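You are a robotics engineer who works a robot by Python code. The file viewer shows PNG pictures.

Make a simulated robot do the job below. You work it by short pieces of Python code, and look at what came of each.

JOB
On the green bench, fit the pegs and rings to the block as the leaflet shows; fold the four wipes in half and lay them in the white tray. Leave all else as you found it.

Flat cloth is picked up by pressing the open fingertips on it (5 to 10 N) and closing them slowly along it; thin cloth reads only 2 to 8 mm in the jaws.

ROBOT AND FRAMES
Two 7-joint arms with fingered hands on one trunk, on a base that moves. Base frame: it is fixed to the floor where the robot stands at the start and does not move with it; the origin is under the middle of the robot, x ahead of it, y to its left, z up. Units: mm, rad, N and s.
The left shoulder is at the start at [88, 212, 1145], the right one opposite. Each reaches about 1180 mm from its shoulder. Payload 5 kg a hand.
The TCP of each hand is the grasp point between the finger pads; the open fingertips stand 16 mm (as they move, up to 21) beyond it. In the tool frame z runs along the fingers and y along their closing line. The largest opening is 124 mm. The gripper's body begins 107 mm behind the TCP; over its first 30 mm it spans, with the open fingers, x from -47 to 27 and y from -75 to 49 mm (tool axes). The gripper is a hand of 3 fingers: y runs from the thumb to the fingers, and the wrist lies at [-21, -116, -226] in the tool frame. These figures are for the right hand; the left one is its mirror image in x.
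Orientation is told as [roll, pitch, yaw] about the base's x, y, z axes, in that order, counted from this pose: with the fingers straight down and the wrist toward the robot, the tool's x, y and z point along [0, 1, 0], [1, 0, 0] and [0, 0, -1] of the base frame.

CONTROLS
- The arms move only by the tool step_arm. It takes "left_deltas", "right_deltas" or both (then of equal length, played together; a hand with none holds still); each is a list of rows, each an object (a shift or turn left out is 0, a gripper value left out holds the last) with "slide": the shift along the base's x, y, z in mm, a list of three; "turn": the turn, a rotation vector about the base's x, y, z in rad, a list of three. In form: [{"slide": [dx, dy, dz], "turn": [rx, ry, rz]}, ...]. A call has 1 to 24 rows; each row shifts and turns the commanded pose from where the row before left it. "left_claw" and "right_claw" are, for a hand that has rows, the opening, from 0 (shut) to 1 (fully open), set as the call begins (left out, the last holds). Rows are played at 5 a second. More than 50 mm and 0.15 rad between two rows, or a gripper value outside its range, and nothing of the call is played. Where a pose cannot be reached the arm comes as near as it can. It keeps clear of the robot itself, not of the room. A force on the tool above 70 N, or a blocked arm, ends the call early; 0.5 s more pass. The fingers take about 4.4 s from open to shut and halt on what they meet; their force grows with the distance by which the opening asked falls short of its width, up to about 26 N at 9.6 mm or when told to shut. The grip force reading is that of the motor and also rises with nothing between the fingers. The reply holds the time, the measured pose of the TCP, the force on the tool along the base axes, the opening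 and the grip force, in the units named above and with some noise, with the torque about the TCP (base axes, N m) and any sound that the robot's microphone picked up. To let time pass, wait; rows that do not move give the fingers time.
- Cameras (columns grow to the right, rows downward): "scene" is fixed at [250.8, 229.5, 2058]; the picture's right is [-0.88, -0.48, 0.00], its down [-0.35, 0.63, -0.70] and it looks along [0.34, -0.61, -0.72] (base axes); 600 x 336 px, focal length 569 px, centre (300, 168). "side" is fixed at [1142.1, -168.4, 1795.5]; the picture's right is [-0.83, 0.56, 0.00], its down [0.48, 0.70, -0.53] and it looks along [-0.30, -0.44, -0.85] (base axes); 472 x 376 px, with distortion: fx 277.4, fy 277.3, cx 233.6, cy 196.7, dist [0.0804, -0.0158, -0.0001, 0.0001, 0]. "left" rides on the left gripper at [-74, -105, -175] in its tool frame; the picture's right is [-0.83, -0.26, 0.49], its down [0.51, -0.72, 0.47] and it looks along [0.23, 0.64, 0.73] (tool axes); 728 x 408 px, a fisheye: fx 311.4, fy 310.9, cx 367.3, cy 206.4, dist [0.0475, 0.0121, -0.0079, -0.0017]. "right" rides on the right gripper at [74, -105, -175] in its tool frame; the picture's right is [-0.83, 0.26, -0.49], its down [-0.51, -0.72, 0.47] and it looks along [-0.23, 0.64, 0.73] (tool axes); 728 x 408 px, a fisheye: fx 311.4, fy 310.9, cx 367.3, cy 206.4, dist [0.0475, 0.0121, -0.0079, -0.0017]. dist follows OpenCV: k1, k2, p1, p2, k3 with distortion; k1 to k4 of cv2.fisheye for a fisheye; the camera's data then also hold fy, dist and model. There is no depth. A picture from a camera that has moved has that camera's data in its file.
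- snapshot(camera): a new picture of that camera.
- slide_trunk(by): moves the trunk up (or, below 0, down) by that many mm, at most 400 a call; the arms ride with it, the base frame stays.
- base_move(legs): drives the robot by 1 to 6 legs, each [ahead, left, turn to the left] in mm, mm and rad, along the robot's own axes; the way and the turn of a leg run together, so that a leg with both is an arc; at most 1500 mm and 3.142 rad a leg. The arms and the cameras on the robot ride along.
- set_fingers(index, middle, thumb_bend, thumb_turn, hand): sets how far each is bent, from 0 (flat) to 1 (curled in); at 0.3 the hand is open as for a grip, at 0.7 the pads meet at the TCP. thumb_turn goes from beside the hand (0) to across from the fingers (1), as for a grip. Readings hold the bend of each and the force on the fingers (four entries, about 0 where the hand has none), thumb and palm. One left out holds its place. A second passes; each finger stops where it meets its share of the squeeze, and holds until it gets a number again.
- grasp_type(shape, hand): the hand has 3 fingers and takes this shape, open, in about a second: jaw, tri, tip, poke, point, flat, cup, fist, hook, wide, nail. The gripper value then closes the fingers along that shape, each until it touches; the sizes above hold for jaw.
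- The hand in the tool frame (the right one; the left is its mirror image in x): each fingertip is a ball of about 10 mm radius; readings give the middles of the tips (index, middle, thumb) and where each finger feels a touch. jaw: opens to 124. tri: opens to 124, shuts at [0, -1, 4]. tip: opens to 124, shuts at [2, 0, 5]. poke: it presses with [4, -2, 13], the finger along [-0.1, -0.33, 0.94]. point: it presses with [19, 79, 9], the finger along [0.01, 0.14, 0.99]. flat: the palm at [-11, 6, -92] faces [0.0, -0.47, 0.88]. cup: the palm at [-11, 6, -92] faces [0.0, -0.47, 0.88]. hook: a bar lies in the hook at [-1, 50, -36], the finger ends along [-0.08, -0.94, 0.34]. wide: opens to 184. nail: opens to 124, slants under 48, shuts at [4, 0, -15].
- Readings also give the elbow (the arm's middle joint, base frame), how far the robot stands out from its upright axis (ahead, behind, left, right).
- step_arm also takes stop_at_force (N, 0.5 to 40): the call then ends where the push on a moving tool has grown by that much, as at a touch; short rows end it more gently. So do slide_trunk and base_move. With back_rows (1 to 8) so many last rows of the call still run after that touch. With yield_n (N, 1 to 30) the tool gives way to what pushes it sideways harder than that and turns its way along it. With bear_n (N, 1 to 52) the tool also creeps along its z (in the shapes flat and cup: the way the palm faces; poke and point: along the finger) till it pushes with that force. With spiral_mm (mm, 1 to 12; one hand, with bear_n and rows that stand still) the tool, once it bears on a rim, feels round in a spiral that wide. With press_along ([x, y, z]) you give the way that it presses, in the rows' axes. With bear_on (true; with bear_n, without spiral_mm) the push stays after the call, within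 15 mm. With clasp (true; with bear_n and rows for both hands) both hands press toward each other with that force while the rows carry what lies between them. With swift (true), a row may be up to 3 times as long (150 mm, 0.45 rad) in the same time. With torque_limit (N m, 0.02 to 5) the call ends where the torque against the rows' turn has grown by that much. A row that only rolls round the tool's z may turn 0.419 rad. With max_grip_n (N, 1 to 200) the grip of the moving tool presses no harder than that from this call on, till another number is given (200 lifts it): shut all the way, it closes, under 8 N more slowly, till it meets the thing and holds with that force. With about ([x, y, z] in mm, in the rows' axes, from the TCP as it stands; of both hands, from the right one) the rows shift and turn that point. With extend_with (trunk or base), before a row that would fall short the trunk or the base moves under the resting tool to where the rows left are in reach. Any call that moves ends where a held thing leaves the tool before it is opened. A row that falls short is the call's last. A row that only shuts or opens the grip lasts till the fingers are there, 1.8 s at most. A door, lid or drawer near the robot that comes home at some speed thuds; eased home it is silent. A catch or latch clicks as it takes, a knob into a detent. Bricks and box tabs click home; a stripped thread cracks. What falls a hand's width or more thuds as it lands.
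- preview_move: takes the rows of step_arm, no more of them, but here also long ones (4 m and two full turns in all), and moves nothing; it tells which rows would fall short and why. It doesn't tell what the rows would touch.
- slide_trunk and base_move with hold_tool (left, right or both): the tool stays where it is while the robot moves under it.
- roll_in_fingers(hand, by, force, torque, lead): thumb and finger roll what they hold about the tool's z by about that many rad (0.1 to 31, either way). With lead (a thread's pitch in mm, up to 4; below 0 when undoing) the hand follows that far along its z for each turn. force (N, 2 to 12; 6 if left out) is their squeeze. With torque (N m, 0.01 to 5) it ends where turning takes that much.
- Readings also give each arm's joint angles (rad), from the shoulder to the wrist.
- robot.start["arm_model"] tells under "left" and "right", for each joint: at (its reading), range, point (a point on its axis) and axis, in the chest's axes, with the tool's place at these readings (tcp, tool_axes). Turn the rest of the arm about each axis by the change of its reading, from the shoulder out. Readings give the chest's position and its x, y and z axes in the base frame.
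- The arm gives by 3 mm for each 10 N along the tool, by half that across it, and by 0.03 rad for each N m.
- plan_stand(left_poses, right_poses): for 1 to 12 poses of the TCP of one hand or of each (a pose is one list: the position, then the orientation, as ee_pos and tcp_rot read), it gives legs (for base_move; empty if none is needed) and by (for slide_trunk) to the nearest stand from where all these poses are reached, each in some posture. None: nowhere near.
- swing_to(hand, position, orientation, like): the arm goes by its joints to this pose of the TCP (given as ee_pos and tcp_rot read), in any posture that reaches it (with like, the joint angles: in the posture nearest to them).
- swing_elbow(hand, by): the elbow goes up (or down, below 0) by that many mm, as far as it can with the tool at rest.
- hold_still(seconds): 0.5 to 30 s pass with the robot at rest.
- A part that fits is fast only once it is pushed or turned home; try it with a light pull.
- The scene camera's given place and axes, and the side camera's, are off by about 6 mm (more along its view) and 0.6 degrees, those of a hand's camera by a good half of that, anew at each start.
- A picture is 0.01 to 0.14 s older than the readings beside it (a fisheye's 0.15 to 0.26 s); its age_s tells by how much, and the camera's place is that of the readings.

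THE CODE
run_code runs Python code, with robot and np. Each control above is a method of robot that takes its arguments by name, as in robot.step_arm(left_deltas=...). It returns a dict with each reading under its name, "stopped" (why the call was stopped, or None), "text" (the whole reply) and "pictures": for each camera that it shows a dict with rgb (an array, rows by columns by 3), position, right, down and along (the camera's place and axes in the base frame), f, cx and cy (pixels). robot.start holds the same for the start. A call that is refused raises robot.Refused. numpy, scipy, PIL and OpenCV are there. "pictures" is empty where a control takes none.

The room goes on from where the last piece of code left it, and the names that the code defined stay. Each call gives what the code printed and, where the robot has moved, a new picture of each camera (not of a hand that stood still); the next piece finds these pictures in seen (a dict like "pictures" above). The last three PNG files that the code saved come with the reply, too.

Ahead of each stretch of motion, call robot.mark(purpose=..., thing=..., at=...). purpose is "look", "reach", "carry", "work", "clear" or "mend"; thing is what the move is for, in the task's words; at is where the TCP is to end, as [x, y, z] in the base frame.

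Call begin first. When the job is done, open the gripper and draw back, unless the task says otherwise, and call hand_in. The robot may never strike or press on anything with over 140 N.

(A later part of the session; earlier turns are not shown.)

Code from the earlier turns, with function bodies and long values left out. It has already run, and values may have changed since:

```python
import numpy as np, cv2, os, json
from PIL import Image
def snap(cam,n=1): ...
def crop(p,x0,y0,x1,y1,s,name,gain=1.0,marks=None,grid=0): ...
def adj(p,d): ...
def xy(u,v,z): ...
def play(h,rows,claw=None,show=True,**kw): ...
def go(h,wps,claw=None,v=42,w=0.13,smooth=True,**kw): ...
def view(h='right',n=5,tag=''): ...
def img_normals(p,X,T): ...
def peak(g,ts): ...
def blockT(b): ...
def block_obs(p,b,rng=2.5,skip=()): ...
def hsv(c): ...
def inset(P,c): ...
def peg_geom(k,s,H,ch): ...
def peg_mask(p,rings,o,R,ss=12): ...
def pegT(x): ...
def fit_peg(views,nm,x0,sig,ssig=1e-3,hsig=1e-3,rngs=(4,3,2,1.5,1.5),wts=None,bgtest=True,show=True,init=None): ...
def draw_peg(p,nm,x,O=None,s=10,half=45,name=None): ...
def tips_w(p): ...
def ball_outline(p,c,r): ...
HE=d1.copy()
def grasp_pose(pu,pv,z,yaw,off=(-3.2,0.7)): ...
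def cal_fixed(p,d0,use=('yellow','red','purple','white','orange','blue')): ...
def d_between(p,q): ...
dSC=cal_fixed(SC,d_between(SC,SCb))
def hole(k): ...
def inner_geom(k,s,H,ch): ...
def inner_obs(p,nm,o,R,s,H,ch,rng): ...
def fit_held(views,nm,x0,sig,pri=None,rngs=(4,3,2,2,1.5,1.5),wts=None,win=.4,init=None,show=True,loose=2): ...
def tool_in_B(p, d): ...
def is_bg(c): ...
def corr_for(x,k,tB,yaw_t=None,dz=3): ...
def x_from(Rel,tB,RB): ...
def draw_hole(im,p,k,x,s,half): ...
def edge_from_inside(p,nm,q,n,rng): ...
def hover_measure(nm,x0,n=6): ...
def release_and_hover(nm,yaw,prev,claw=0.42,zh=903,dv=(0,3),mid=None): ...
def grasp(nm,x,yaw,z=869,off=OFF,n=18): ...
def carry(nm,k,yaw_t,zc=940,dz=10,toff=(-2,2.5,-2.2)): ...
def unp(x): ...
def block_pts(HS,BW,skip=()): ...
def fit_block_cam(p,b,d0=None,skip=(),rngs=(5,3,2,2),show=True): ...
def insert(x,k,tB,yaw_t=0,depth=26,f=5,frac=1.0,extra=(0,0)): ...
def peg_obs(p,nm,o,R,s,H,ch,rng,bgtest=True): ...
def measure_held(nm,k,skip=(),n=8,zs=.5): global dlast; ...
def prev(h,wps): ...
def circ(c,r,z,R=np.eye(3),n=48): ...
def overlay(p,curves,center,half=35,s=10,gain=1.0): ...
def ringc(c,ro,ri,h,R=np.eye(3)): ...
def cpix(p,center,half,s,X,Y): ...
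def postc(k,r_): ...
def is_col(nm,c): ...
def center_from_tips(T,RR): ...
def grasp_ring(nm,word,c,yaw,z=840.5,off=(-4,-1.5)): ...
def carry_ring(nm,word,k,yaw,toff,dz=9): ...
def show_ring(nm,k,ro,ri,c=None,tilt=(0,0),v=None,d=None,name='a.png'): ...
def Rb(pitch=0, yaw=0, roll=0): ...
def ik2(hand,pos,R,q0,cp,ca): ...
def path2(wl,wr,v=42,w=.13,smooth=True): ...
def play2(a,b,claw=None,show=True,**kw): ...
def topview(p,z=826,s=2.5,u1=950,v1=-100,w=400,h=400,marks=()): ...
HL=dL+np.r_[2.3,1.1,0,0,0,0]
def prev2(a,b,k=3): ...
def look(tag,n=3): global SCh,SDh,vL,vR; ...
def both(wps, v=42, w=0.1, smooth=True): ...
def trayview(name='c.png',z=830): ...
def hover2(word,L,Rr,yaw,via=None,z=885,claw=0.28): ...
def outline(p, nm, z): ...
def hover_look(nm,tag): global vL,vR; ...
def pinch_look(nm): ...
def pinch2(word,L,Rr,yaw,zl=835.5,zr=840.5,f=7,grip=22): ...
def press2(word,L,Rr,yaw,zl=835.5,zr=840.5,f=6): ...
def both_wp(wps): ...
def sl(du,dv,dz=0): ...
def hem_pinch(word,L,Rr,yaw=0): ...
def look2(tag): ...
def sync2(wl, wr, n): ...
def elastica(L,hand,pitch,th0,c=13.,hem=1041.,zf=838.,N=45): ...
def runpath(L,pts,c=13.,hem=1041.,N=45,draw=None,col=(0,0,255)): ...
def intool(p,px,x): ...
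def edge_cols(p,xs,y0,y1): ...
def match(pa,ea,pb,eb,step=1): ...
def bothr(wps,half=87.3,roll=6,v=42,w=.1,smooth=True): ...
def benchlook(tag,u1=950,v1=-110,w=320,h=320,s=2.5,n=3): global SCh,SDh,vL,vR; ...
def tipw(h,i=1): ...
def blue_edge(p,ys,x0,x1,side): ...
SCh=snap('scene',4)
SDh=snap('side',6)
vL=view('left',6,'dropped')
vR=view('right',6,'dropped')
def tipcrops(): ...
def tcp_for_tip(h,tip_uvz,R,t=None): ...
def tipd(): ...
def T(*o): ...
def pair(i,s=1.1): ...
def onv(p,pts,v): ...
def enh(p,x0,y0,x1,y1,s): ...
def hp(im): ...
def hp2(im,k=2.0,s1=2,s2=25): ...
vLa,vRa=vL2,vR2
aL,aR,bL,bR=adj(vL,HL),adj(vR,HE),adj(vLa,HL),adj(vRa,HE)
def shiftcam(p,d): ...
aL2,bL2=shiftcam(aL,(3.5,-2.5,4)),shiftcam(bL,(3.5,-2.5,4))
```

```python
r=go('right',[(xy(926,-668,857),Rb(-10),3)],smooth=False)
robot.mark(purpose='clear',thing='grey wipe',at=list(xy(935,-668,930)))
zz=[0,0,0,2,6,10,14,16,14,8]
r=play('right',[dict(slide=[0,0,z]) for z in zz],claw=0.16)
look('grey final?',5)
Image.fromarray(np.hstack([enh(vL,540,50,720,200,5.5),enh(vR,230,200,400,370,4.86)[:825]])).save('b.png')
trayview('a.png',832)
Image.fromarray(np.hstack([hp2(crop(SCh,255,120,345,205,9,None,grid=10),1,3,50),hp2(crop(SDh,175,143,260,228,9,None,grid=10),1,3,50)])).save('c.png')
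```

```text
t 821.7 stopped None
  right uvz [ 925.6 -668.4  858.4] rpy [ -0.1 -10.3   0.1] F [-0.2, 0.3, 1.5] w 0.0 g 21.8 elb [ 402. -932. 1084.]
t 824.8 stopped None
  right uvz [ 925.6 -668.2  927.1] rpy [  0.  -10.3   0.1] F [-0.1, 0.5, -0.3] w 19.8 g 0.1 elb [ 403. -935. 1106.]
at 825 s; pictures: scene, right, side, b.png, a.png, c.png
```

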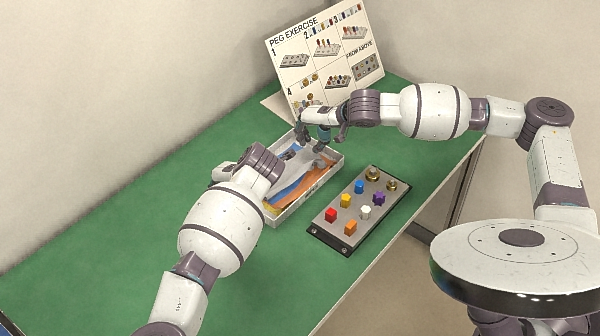

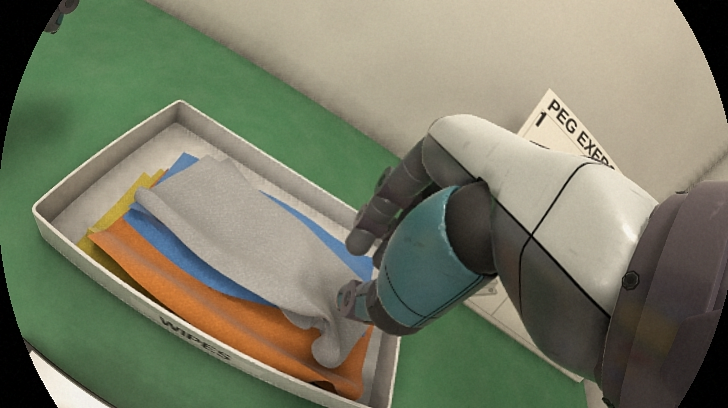

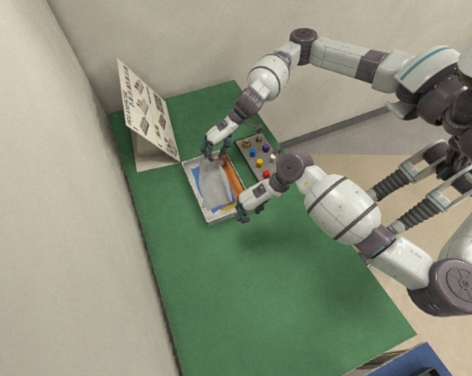

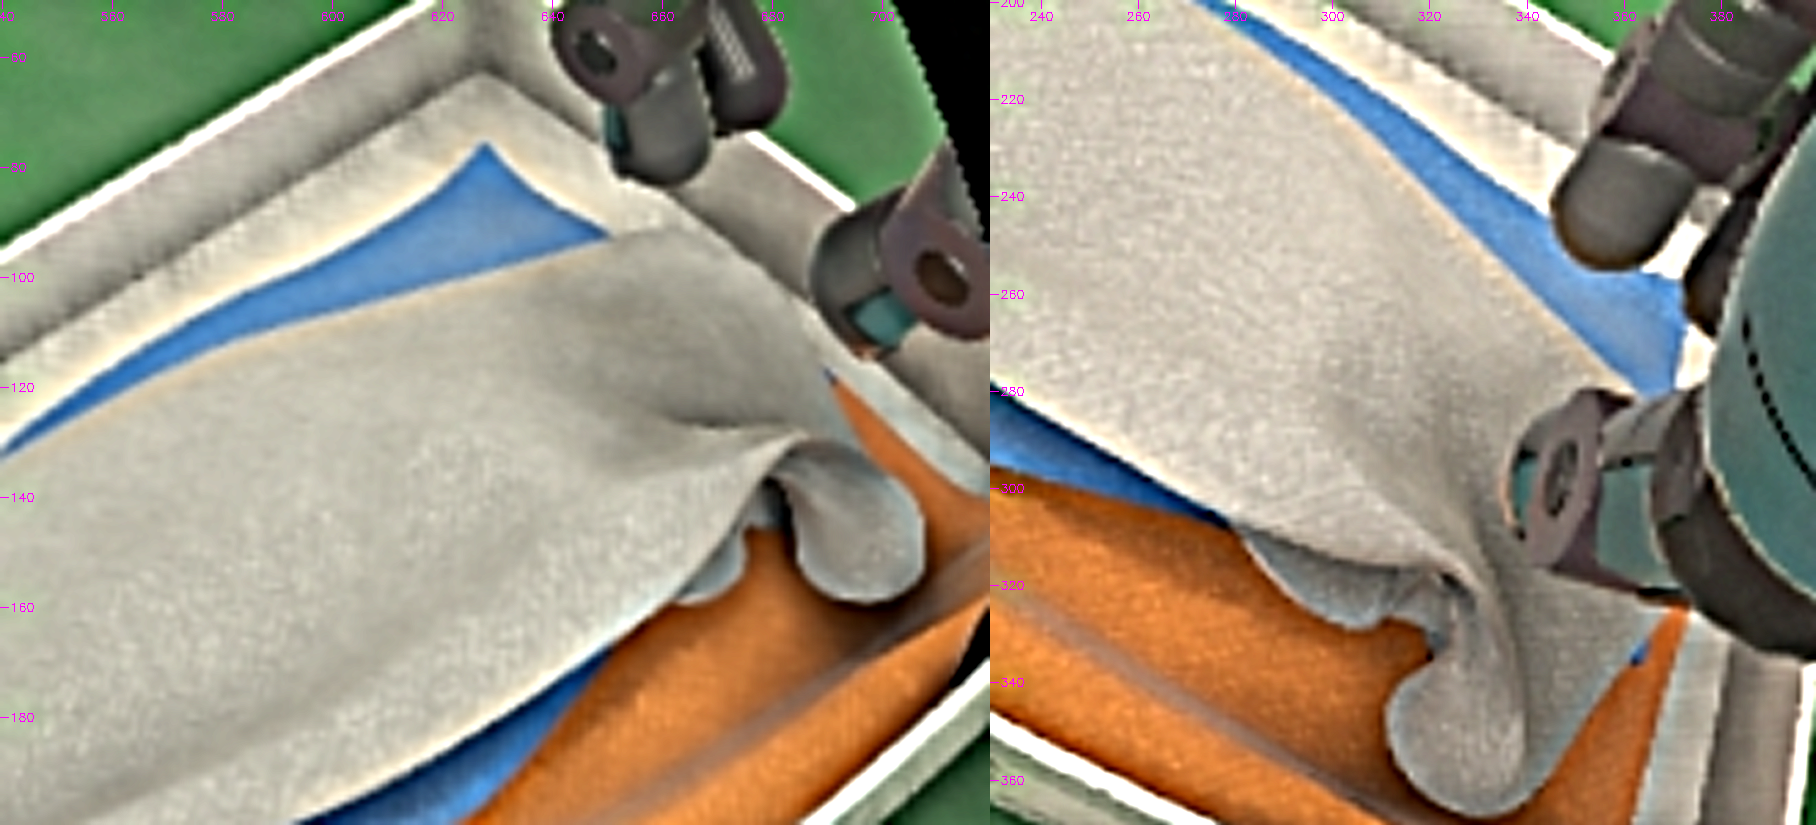

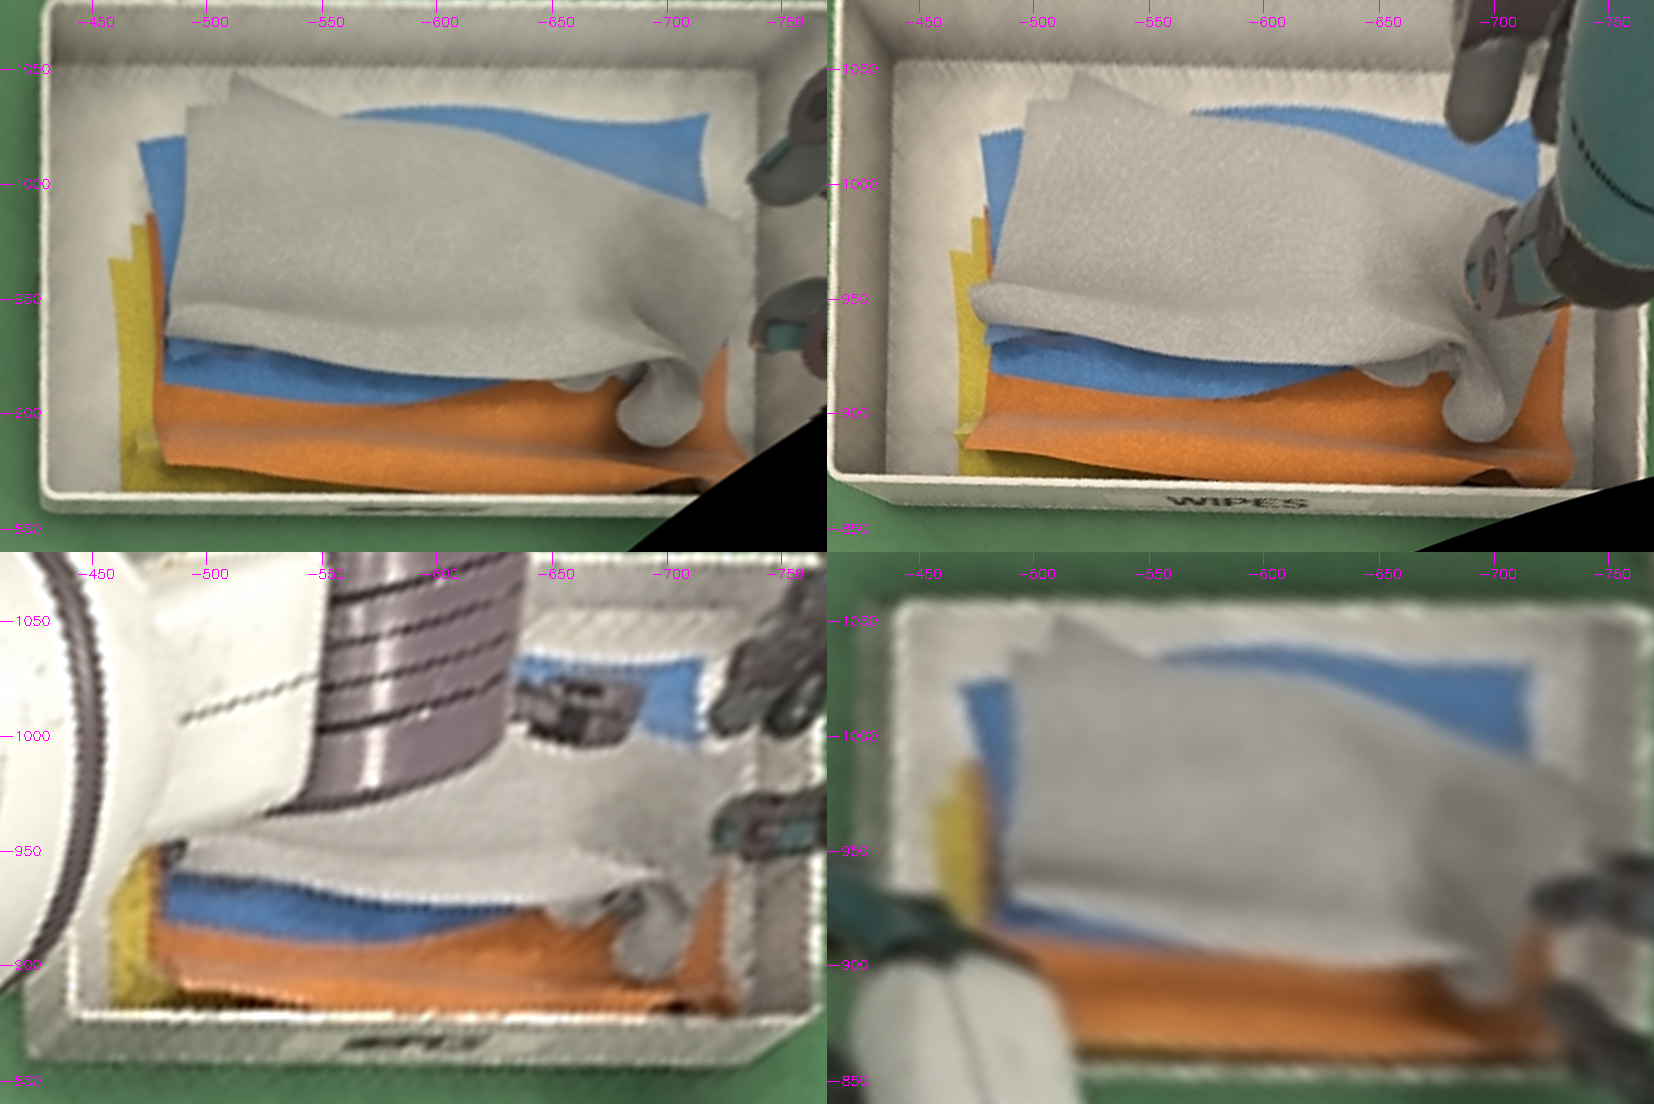

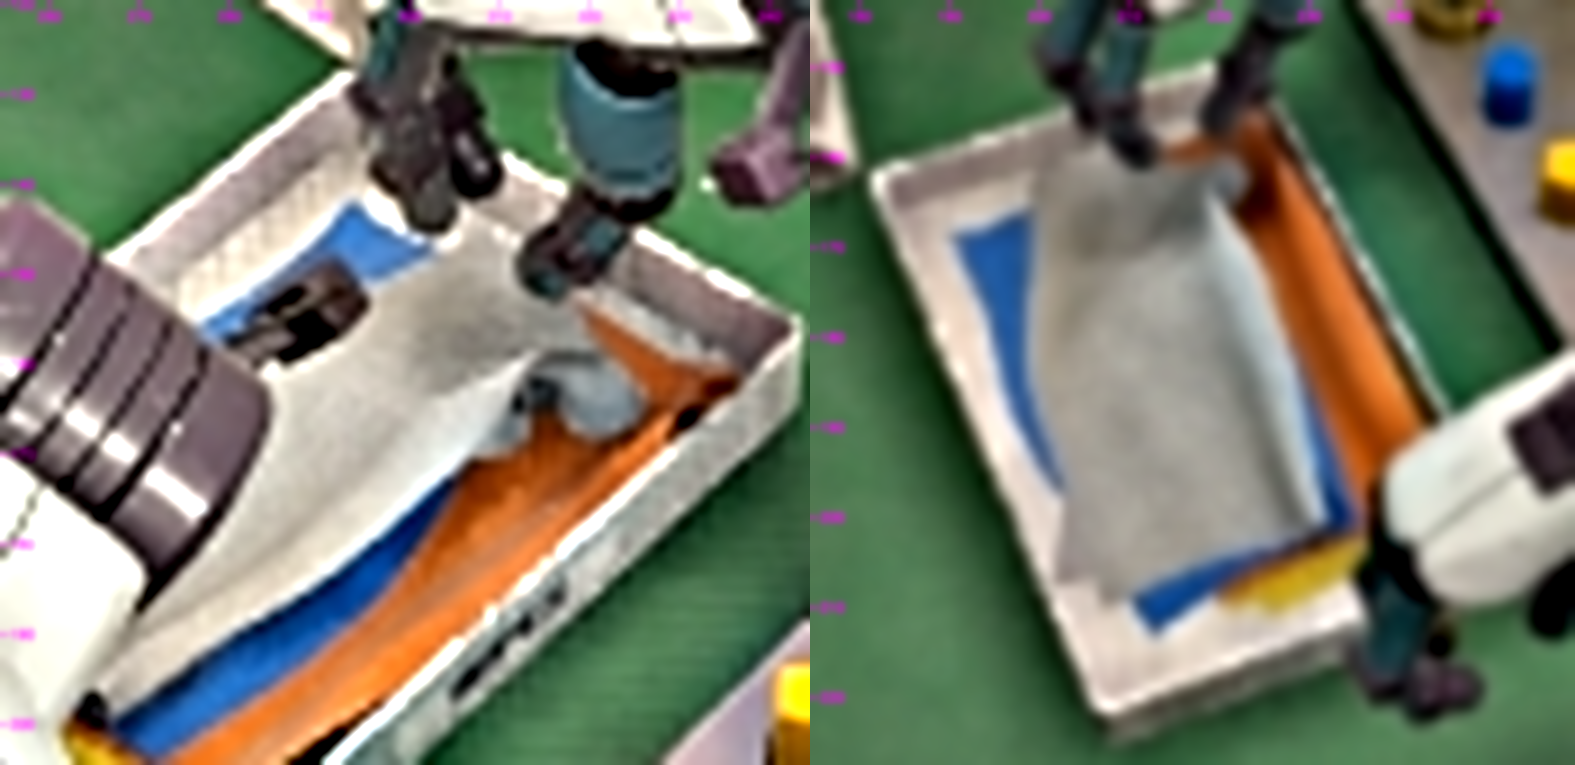

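```python
robot.mark(purpose='clear',thing='grey wipe',at=list(xy(860,-775,1000)))
wl=[(xy(870,-300,985),Rb(0)),(xy(800,-235,1010),Rb(0))]
wr=[(xy(900,-715,975),Rb(-6)),(xy(860,-775,1000),Rb(0))]
a,b=sync2(wl,wr,[3,3]); prev2(a,b)
r=play2(a,b,claw=0.7)
vR2=view('right',12,'final'); vL2=view('left',6,'final'); SC8=snap('scene',10); SD8=snap('side',10)
k=dict(u1=1070,v1=-420,w=340,h=220,s=4.2)
Image.fromarray(np.vstack([hp2(topview(adj(vR2,HE),z=834,**k),1.5,2,30),hp2(topview(adj(SC8,dSC),z=834,**k),1.2,2,30)])).save('a.png')
Image.fromarray(np.hstack([crop(SC8,210,115,420,265,4.5,None),crop(SD8,170,120,290,240,5.625,None)])).save('b.png')
```

```text
8 every row is in reach
left fingertips at the last pose, as now bent (base frame): [[760.0, -396.0, 1005.0], [765.0, -373.0, 1006.0], [717.0, -379.0, 1007.0]]
right fingertips at the last pose, as now bent (base frame): [[718.0, -920.0, 995.0], [712.0, -945.0, 995.0], [676.0, -921.0, 996.0]]
t 826.9 stopped None
  left uvz [ 799.9 -234.7 1009.8] rpy [0.3 0.1 0.3] F [-0.1, -0.4, 1.7] w 86.1 g 0.1 elb [ 580.  208. 1159.]
  right uvz [ 860.2 -775.8 1000.5] rpy [-0.1  0.  -0.1] F [0.2, 0.0, 0.0] w 87.6 g 0.2 elb [ 342. -961. 1141.]
at 827 s; pictures: scene, right, left, side, a.png, b.png
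```

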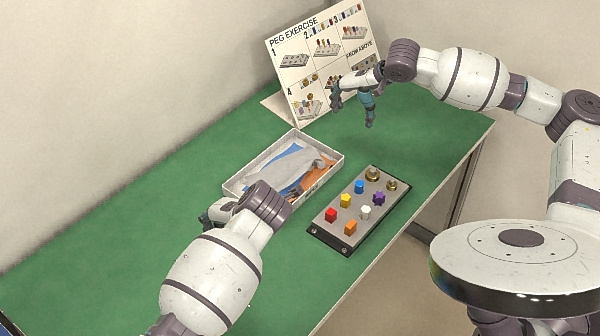

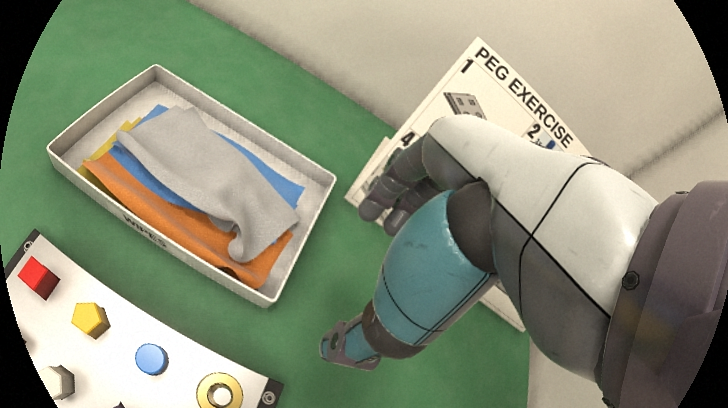

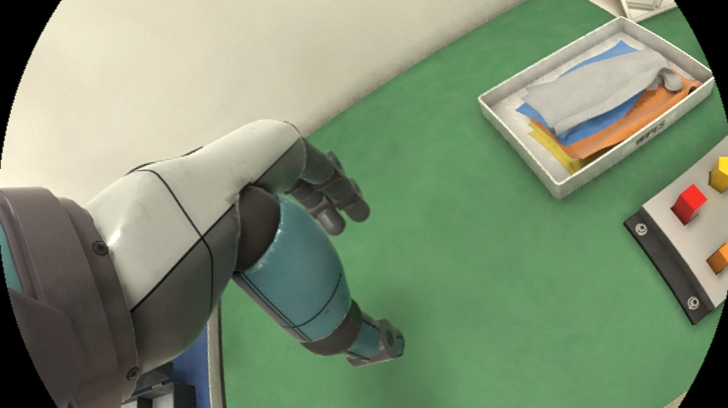

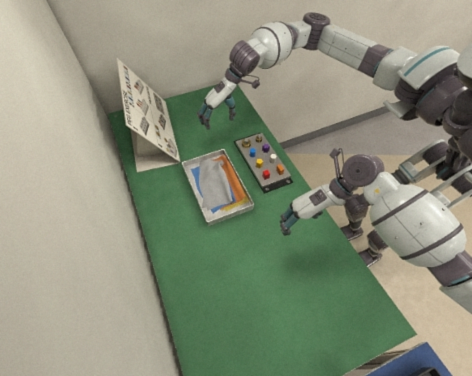

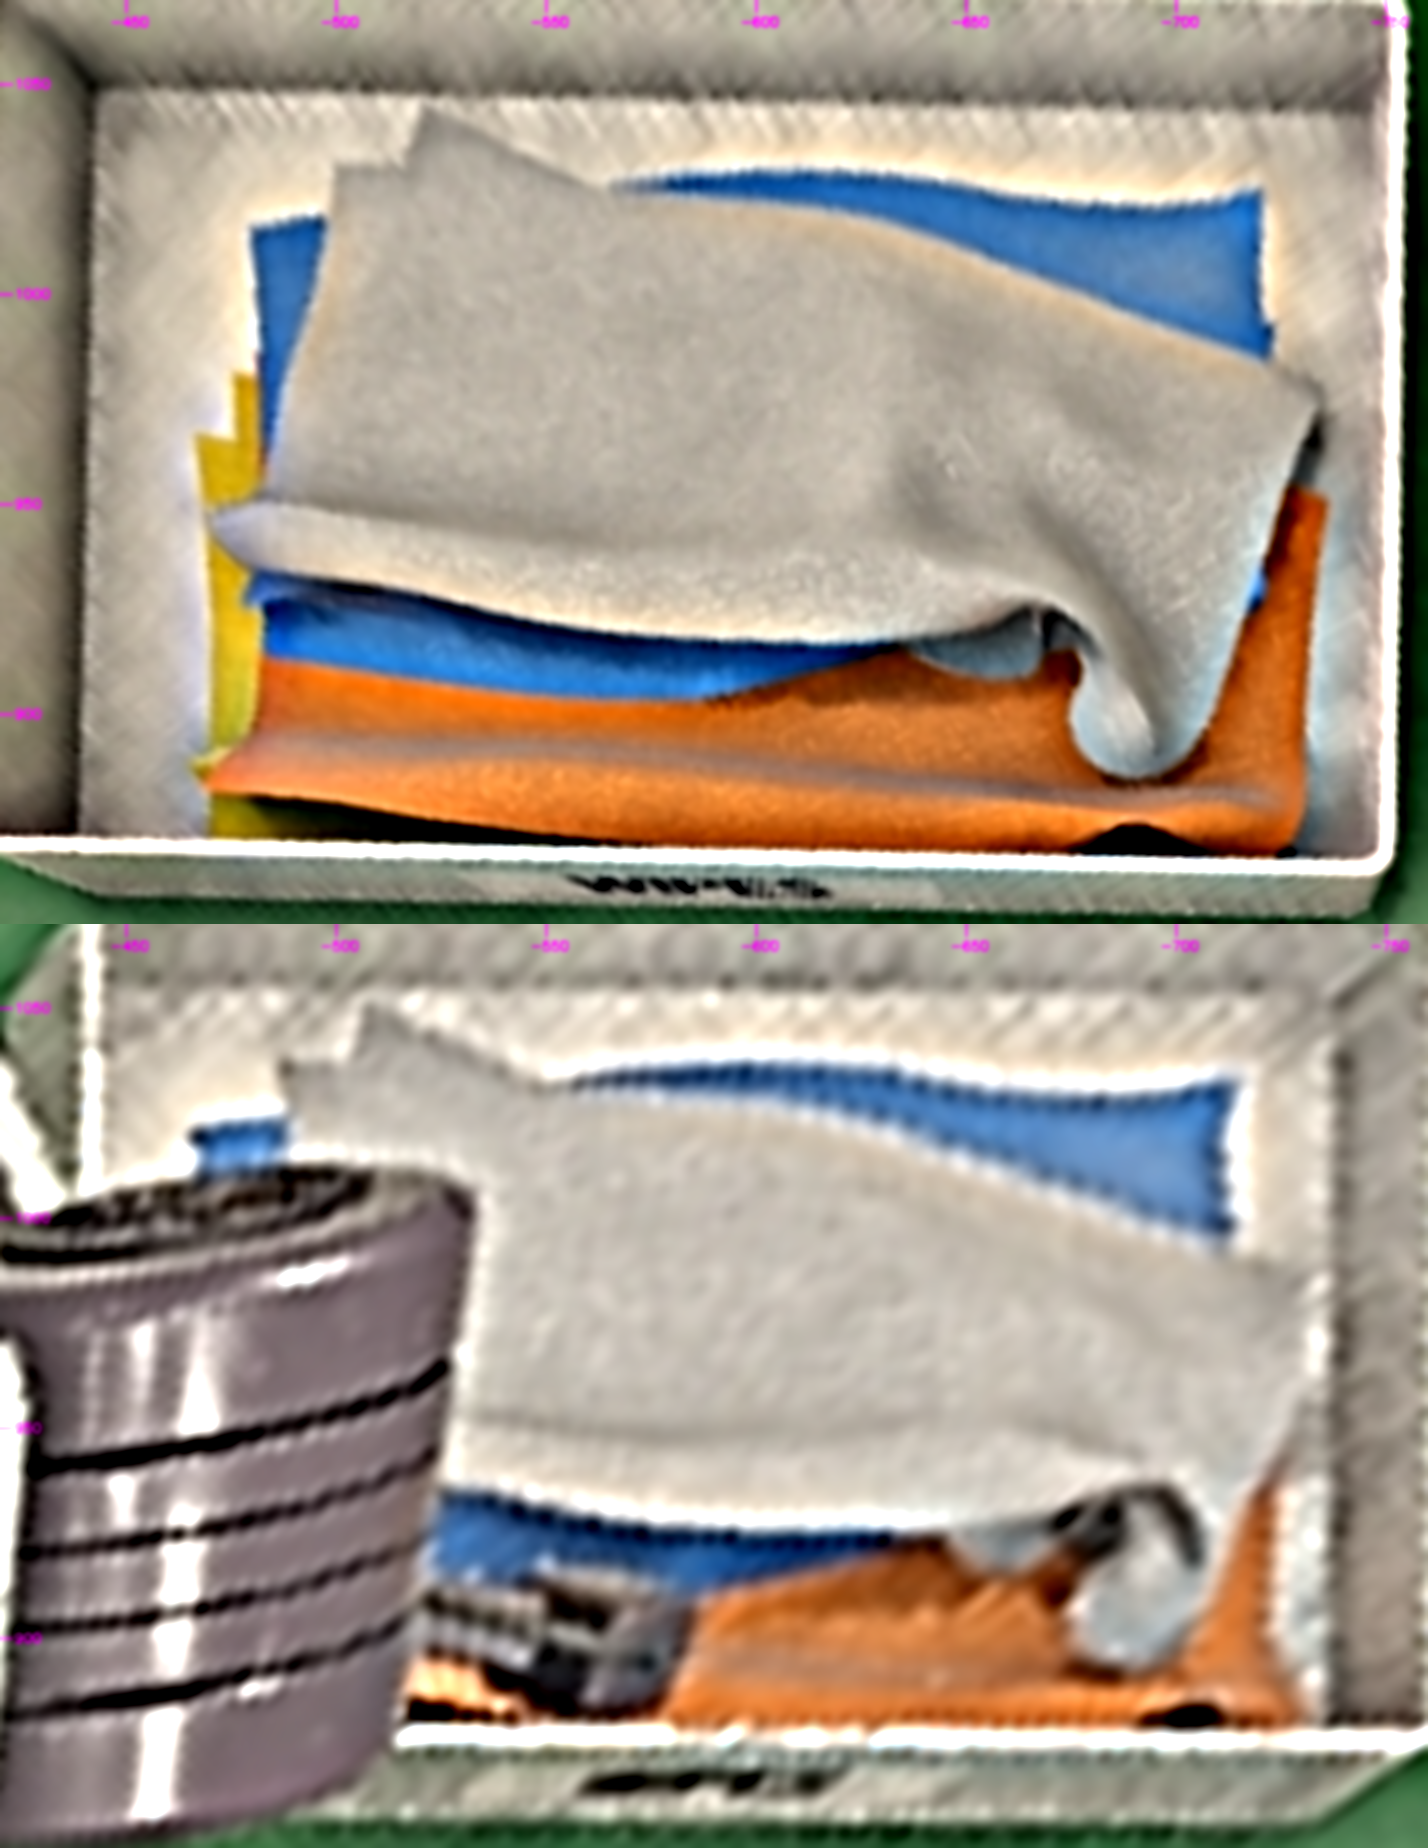

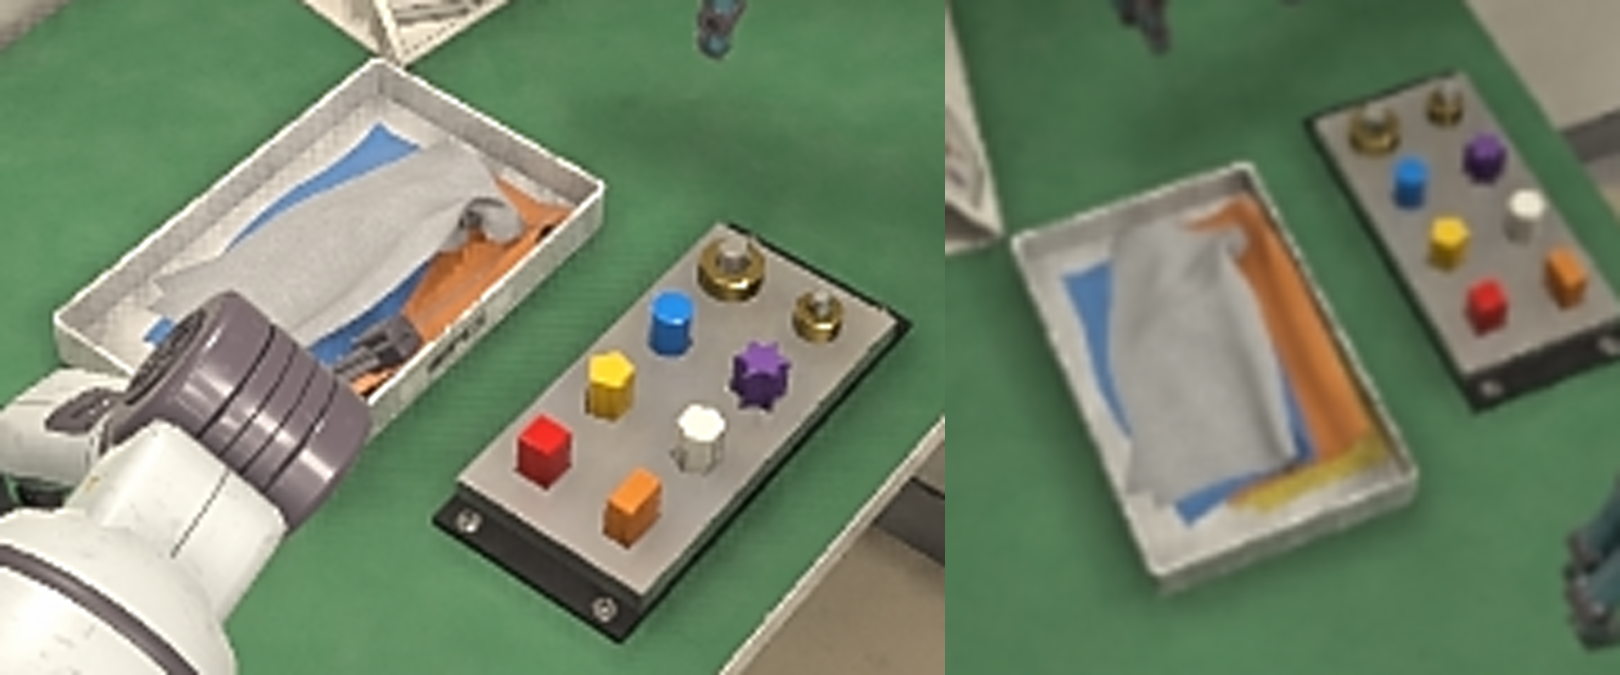

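```python
from PIL import Image
ims=[]
for c in ["scene","side","left","right"]:
    r=robot.snapshot(camera=c)
    p=r["pictures"][c]
    ims.append(Image.fromarray(np.asarray(p["rgb"]).astype(np.uint8)))
a=ims[0].resize((1200,672),Image.LANCZOS); a.save("fin_scene.png")
b=ims[1].resize((1180,940),Image.LANCZOS); b.save("fin_side.png")
w=Image.new("RGB",(728,816)); w.paste(ims[2],(0,0)); w.paste(ims[3],(0,408)); w.save("fin_hands.png")
print(r["text"][:1500])
```

```text
taken
at 827 s; pictures: fin_scene.png, fin_side.png, fin_hands.png
```

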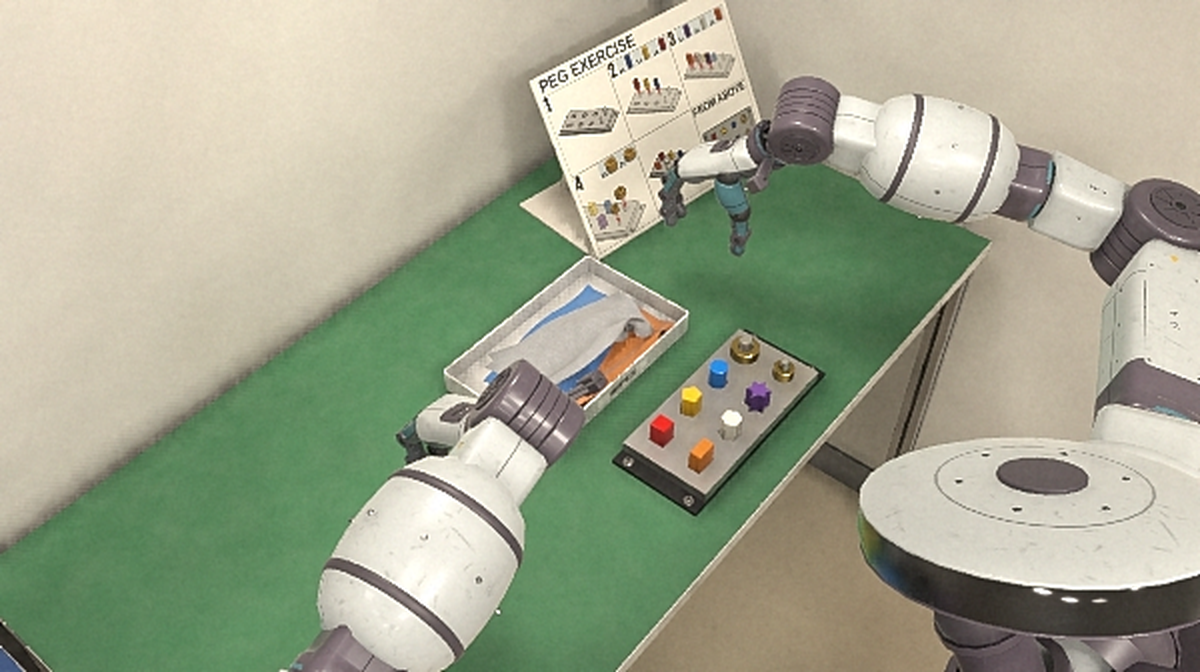

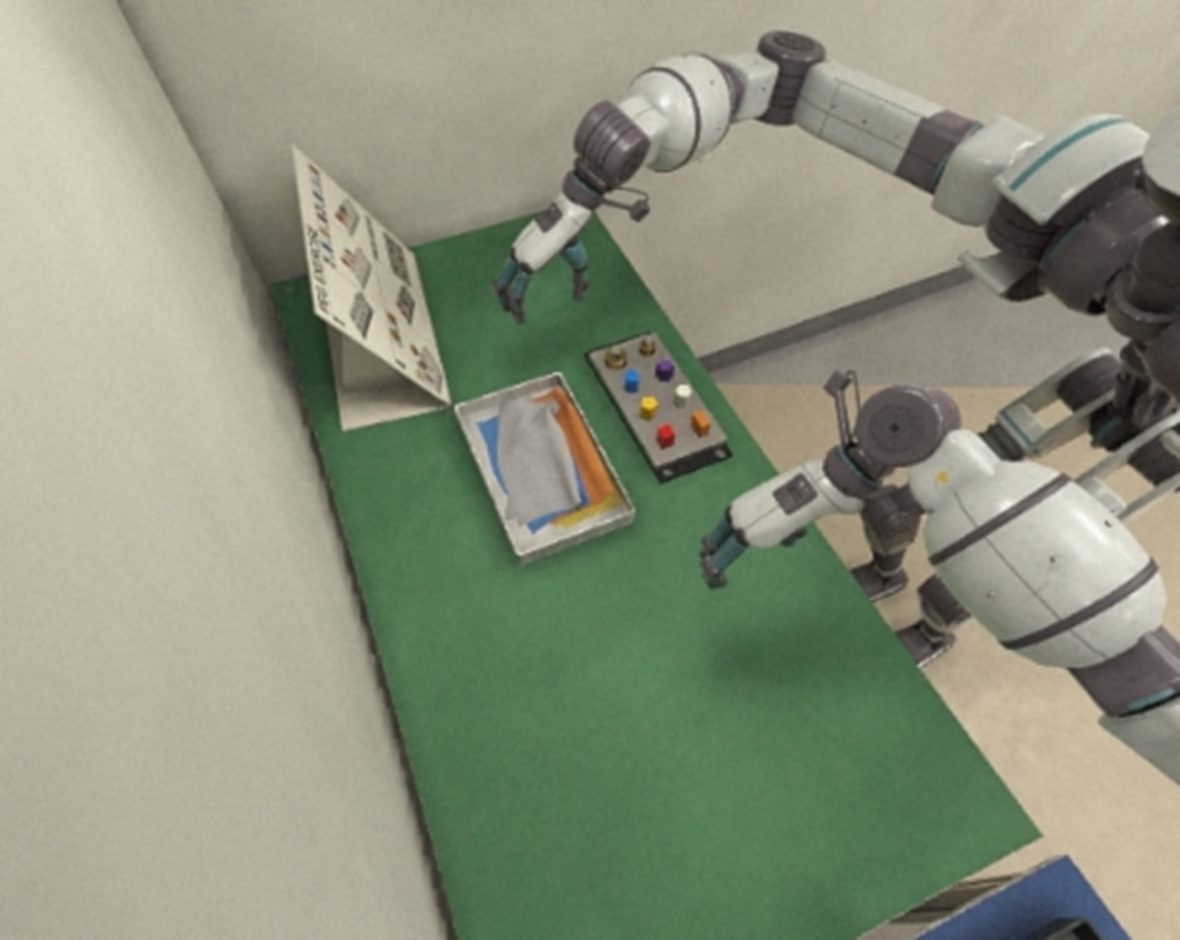

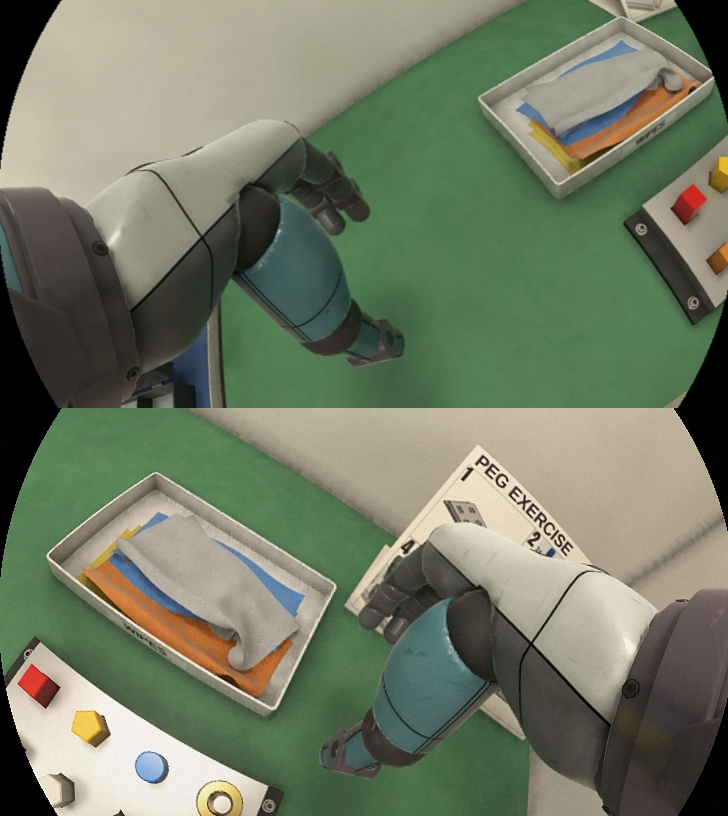

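Request:
hand_in()

```text
Handed in.
```

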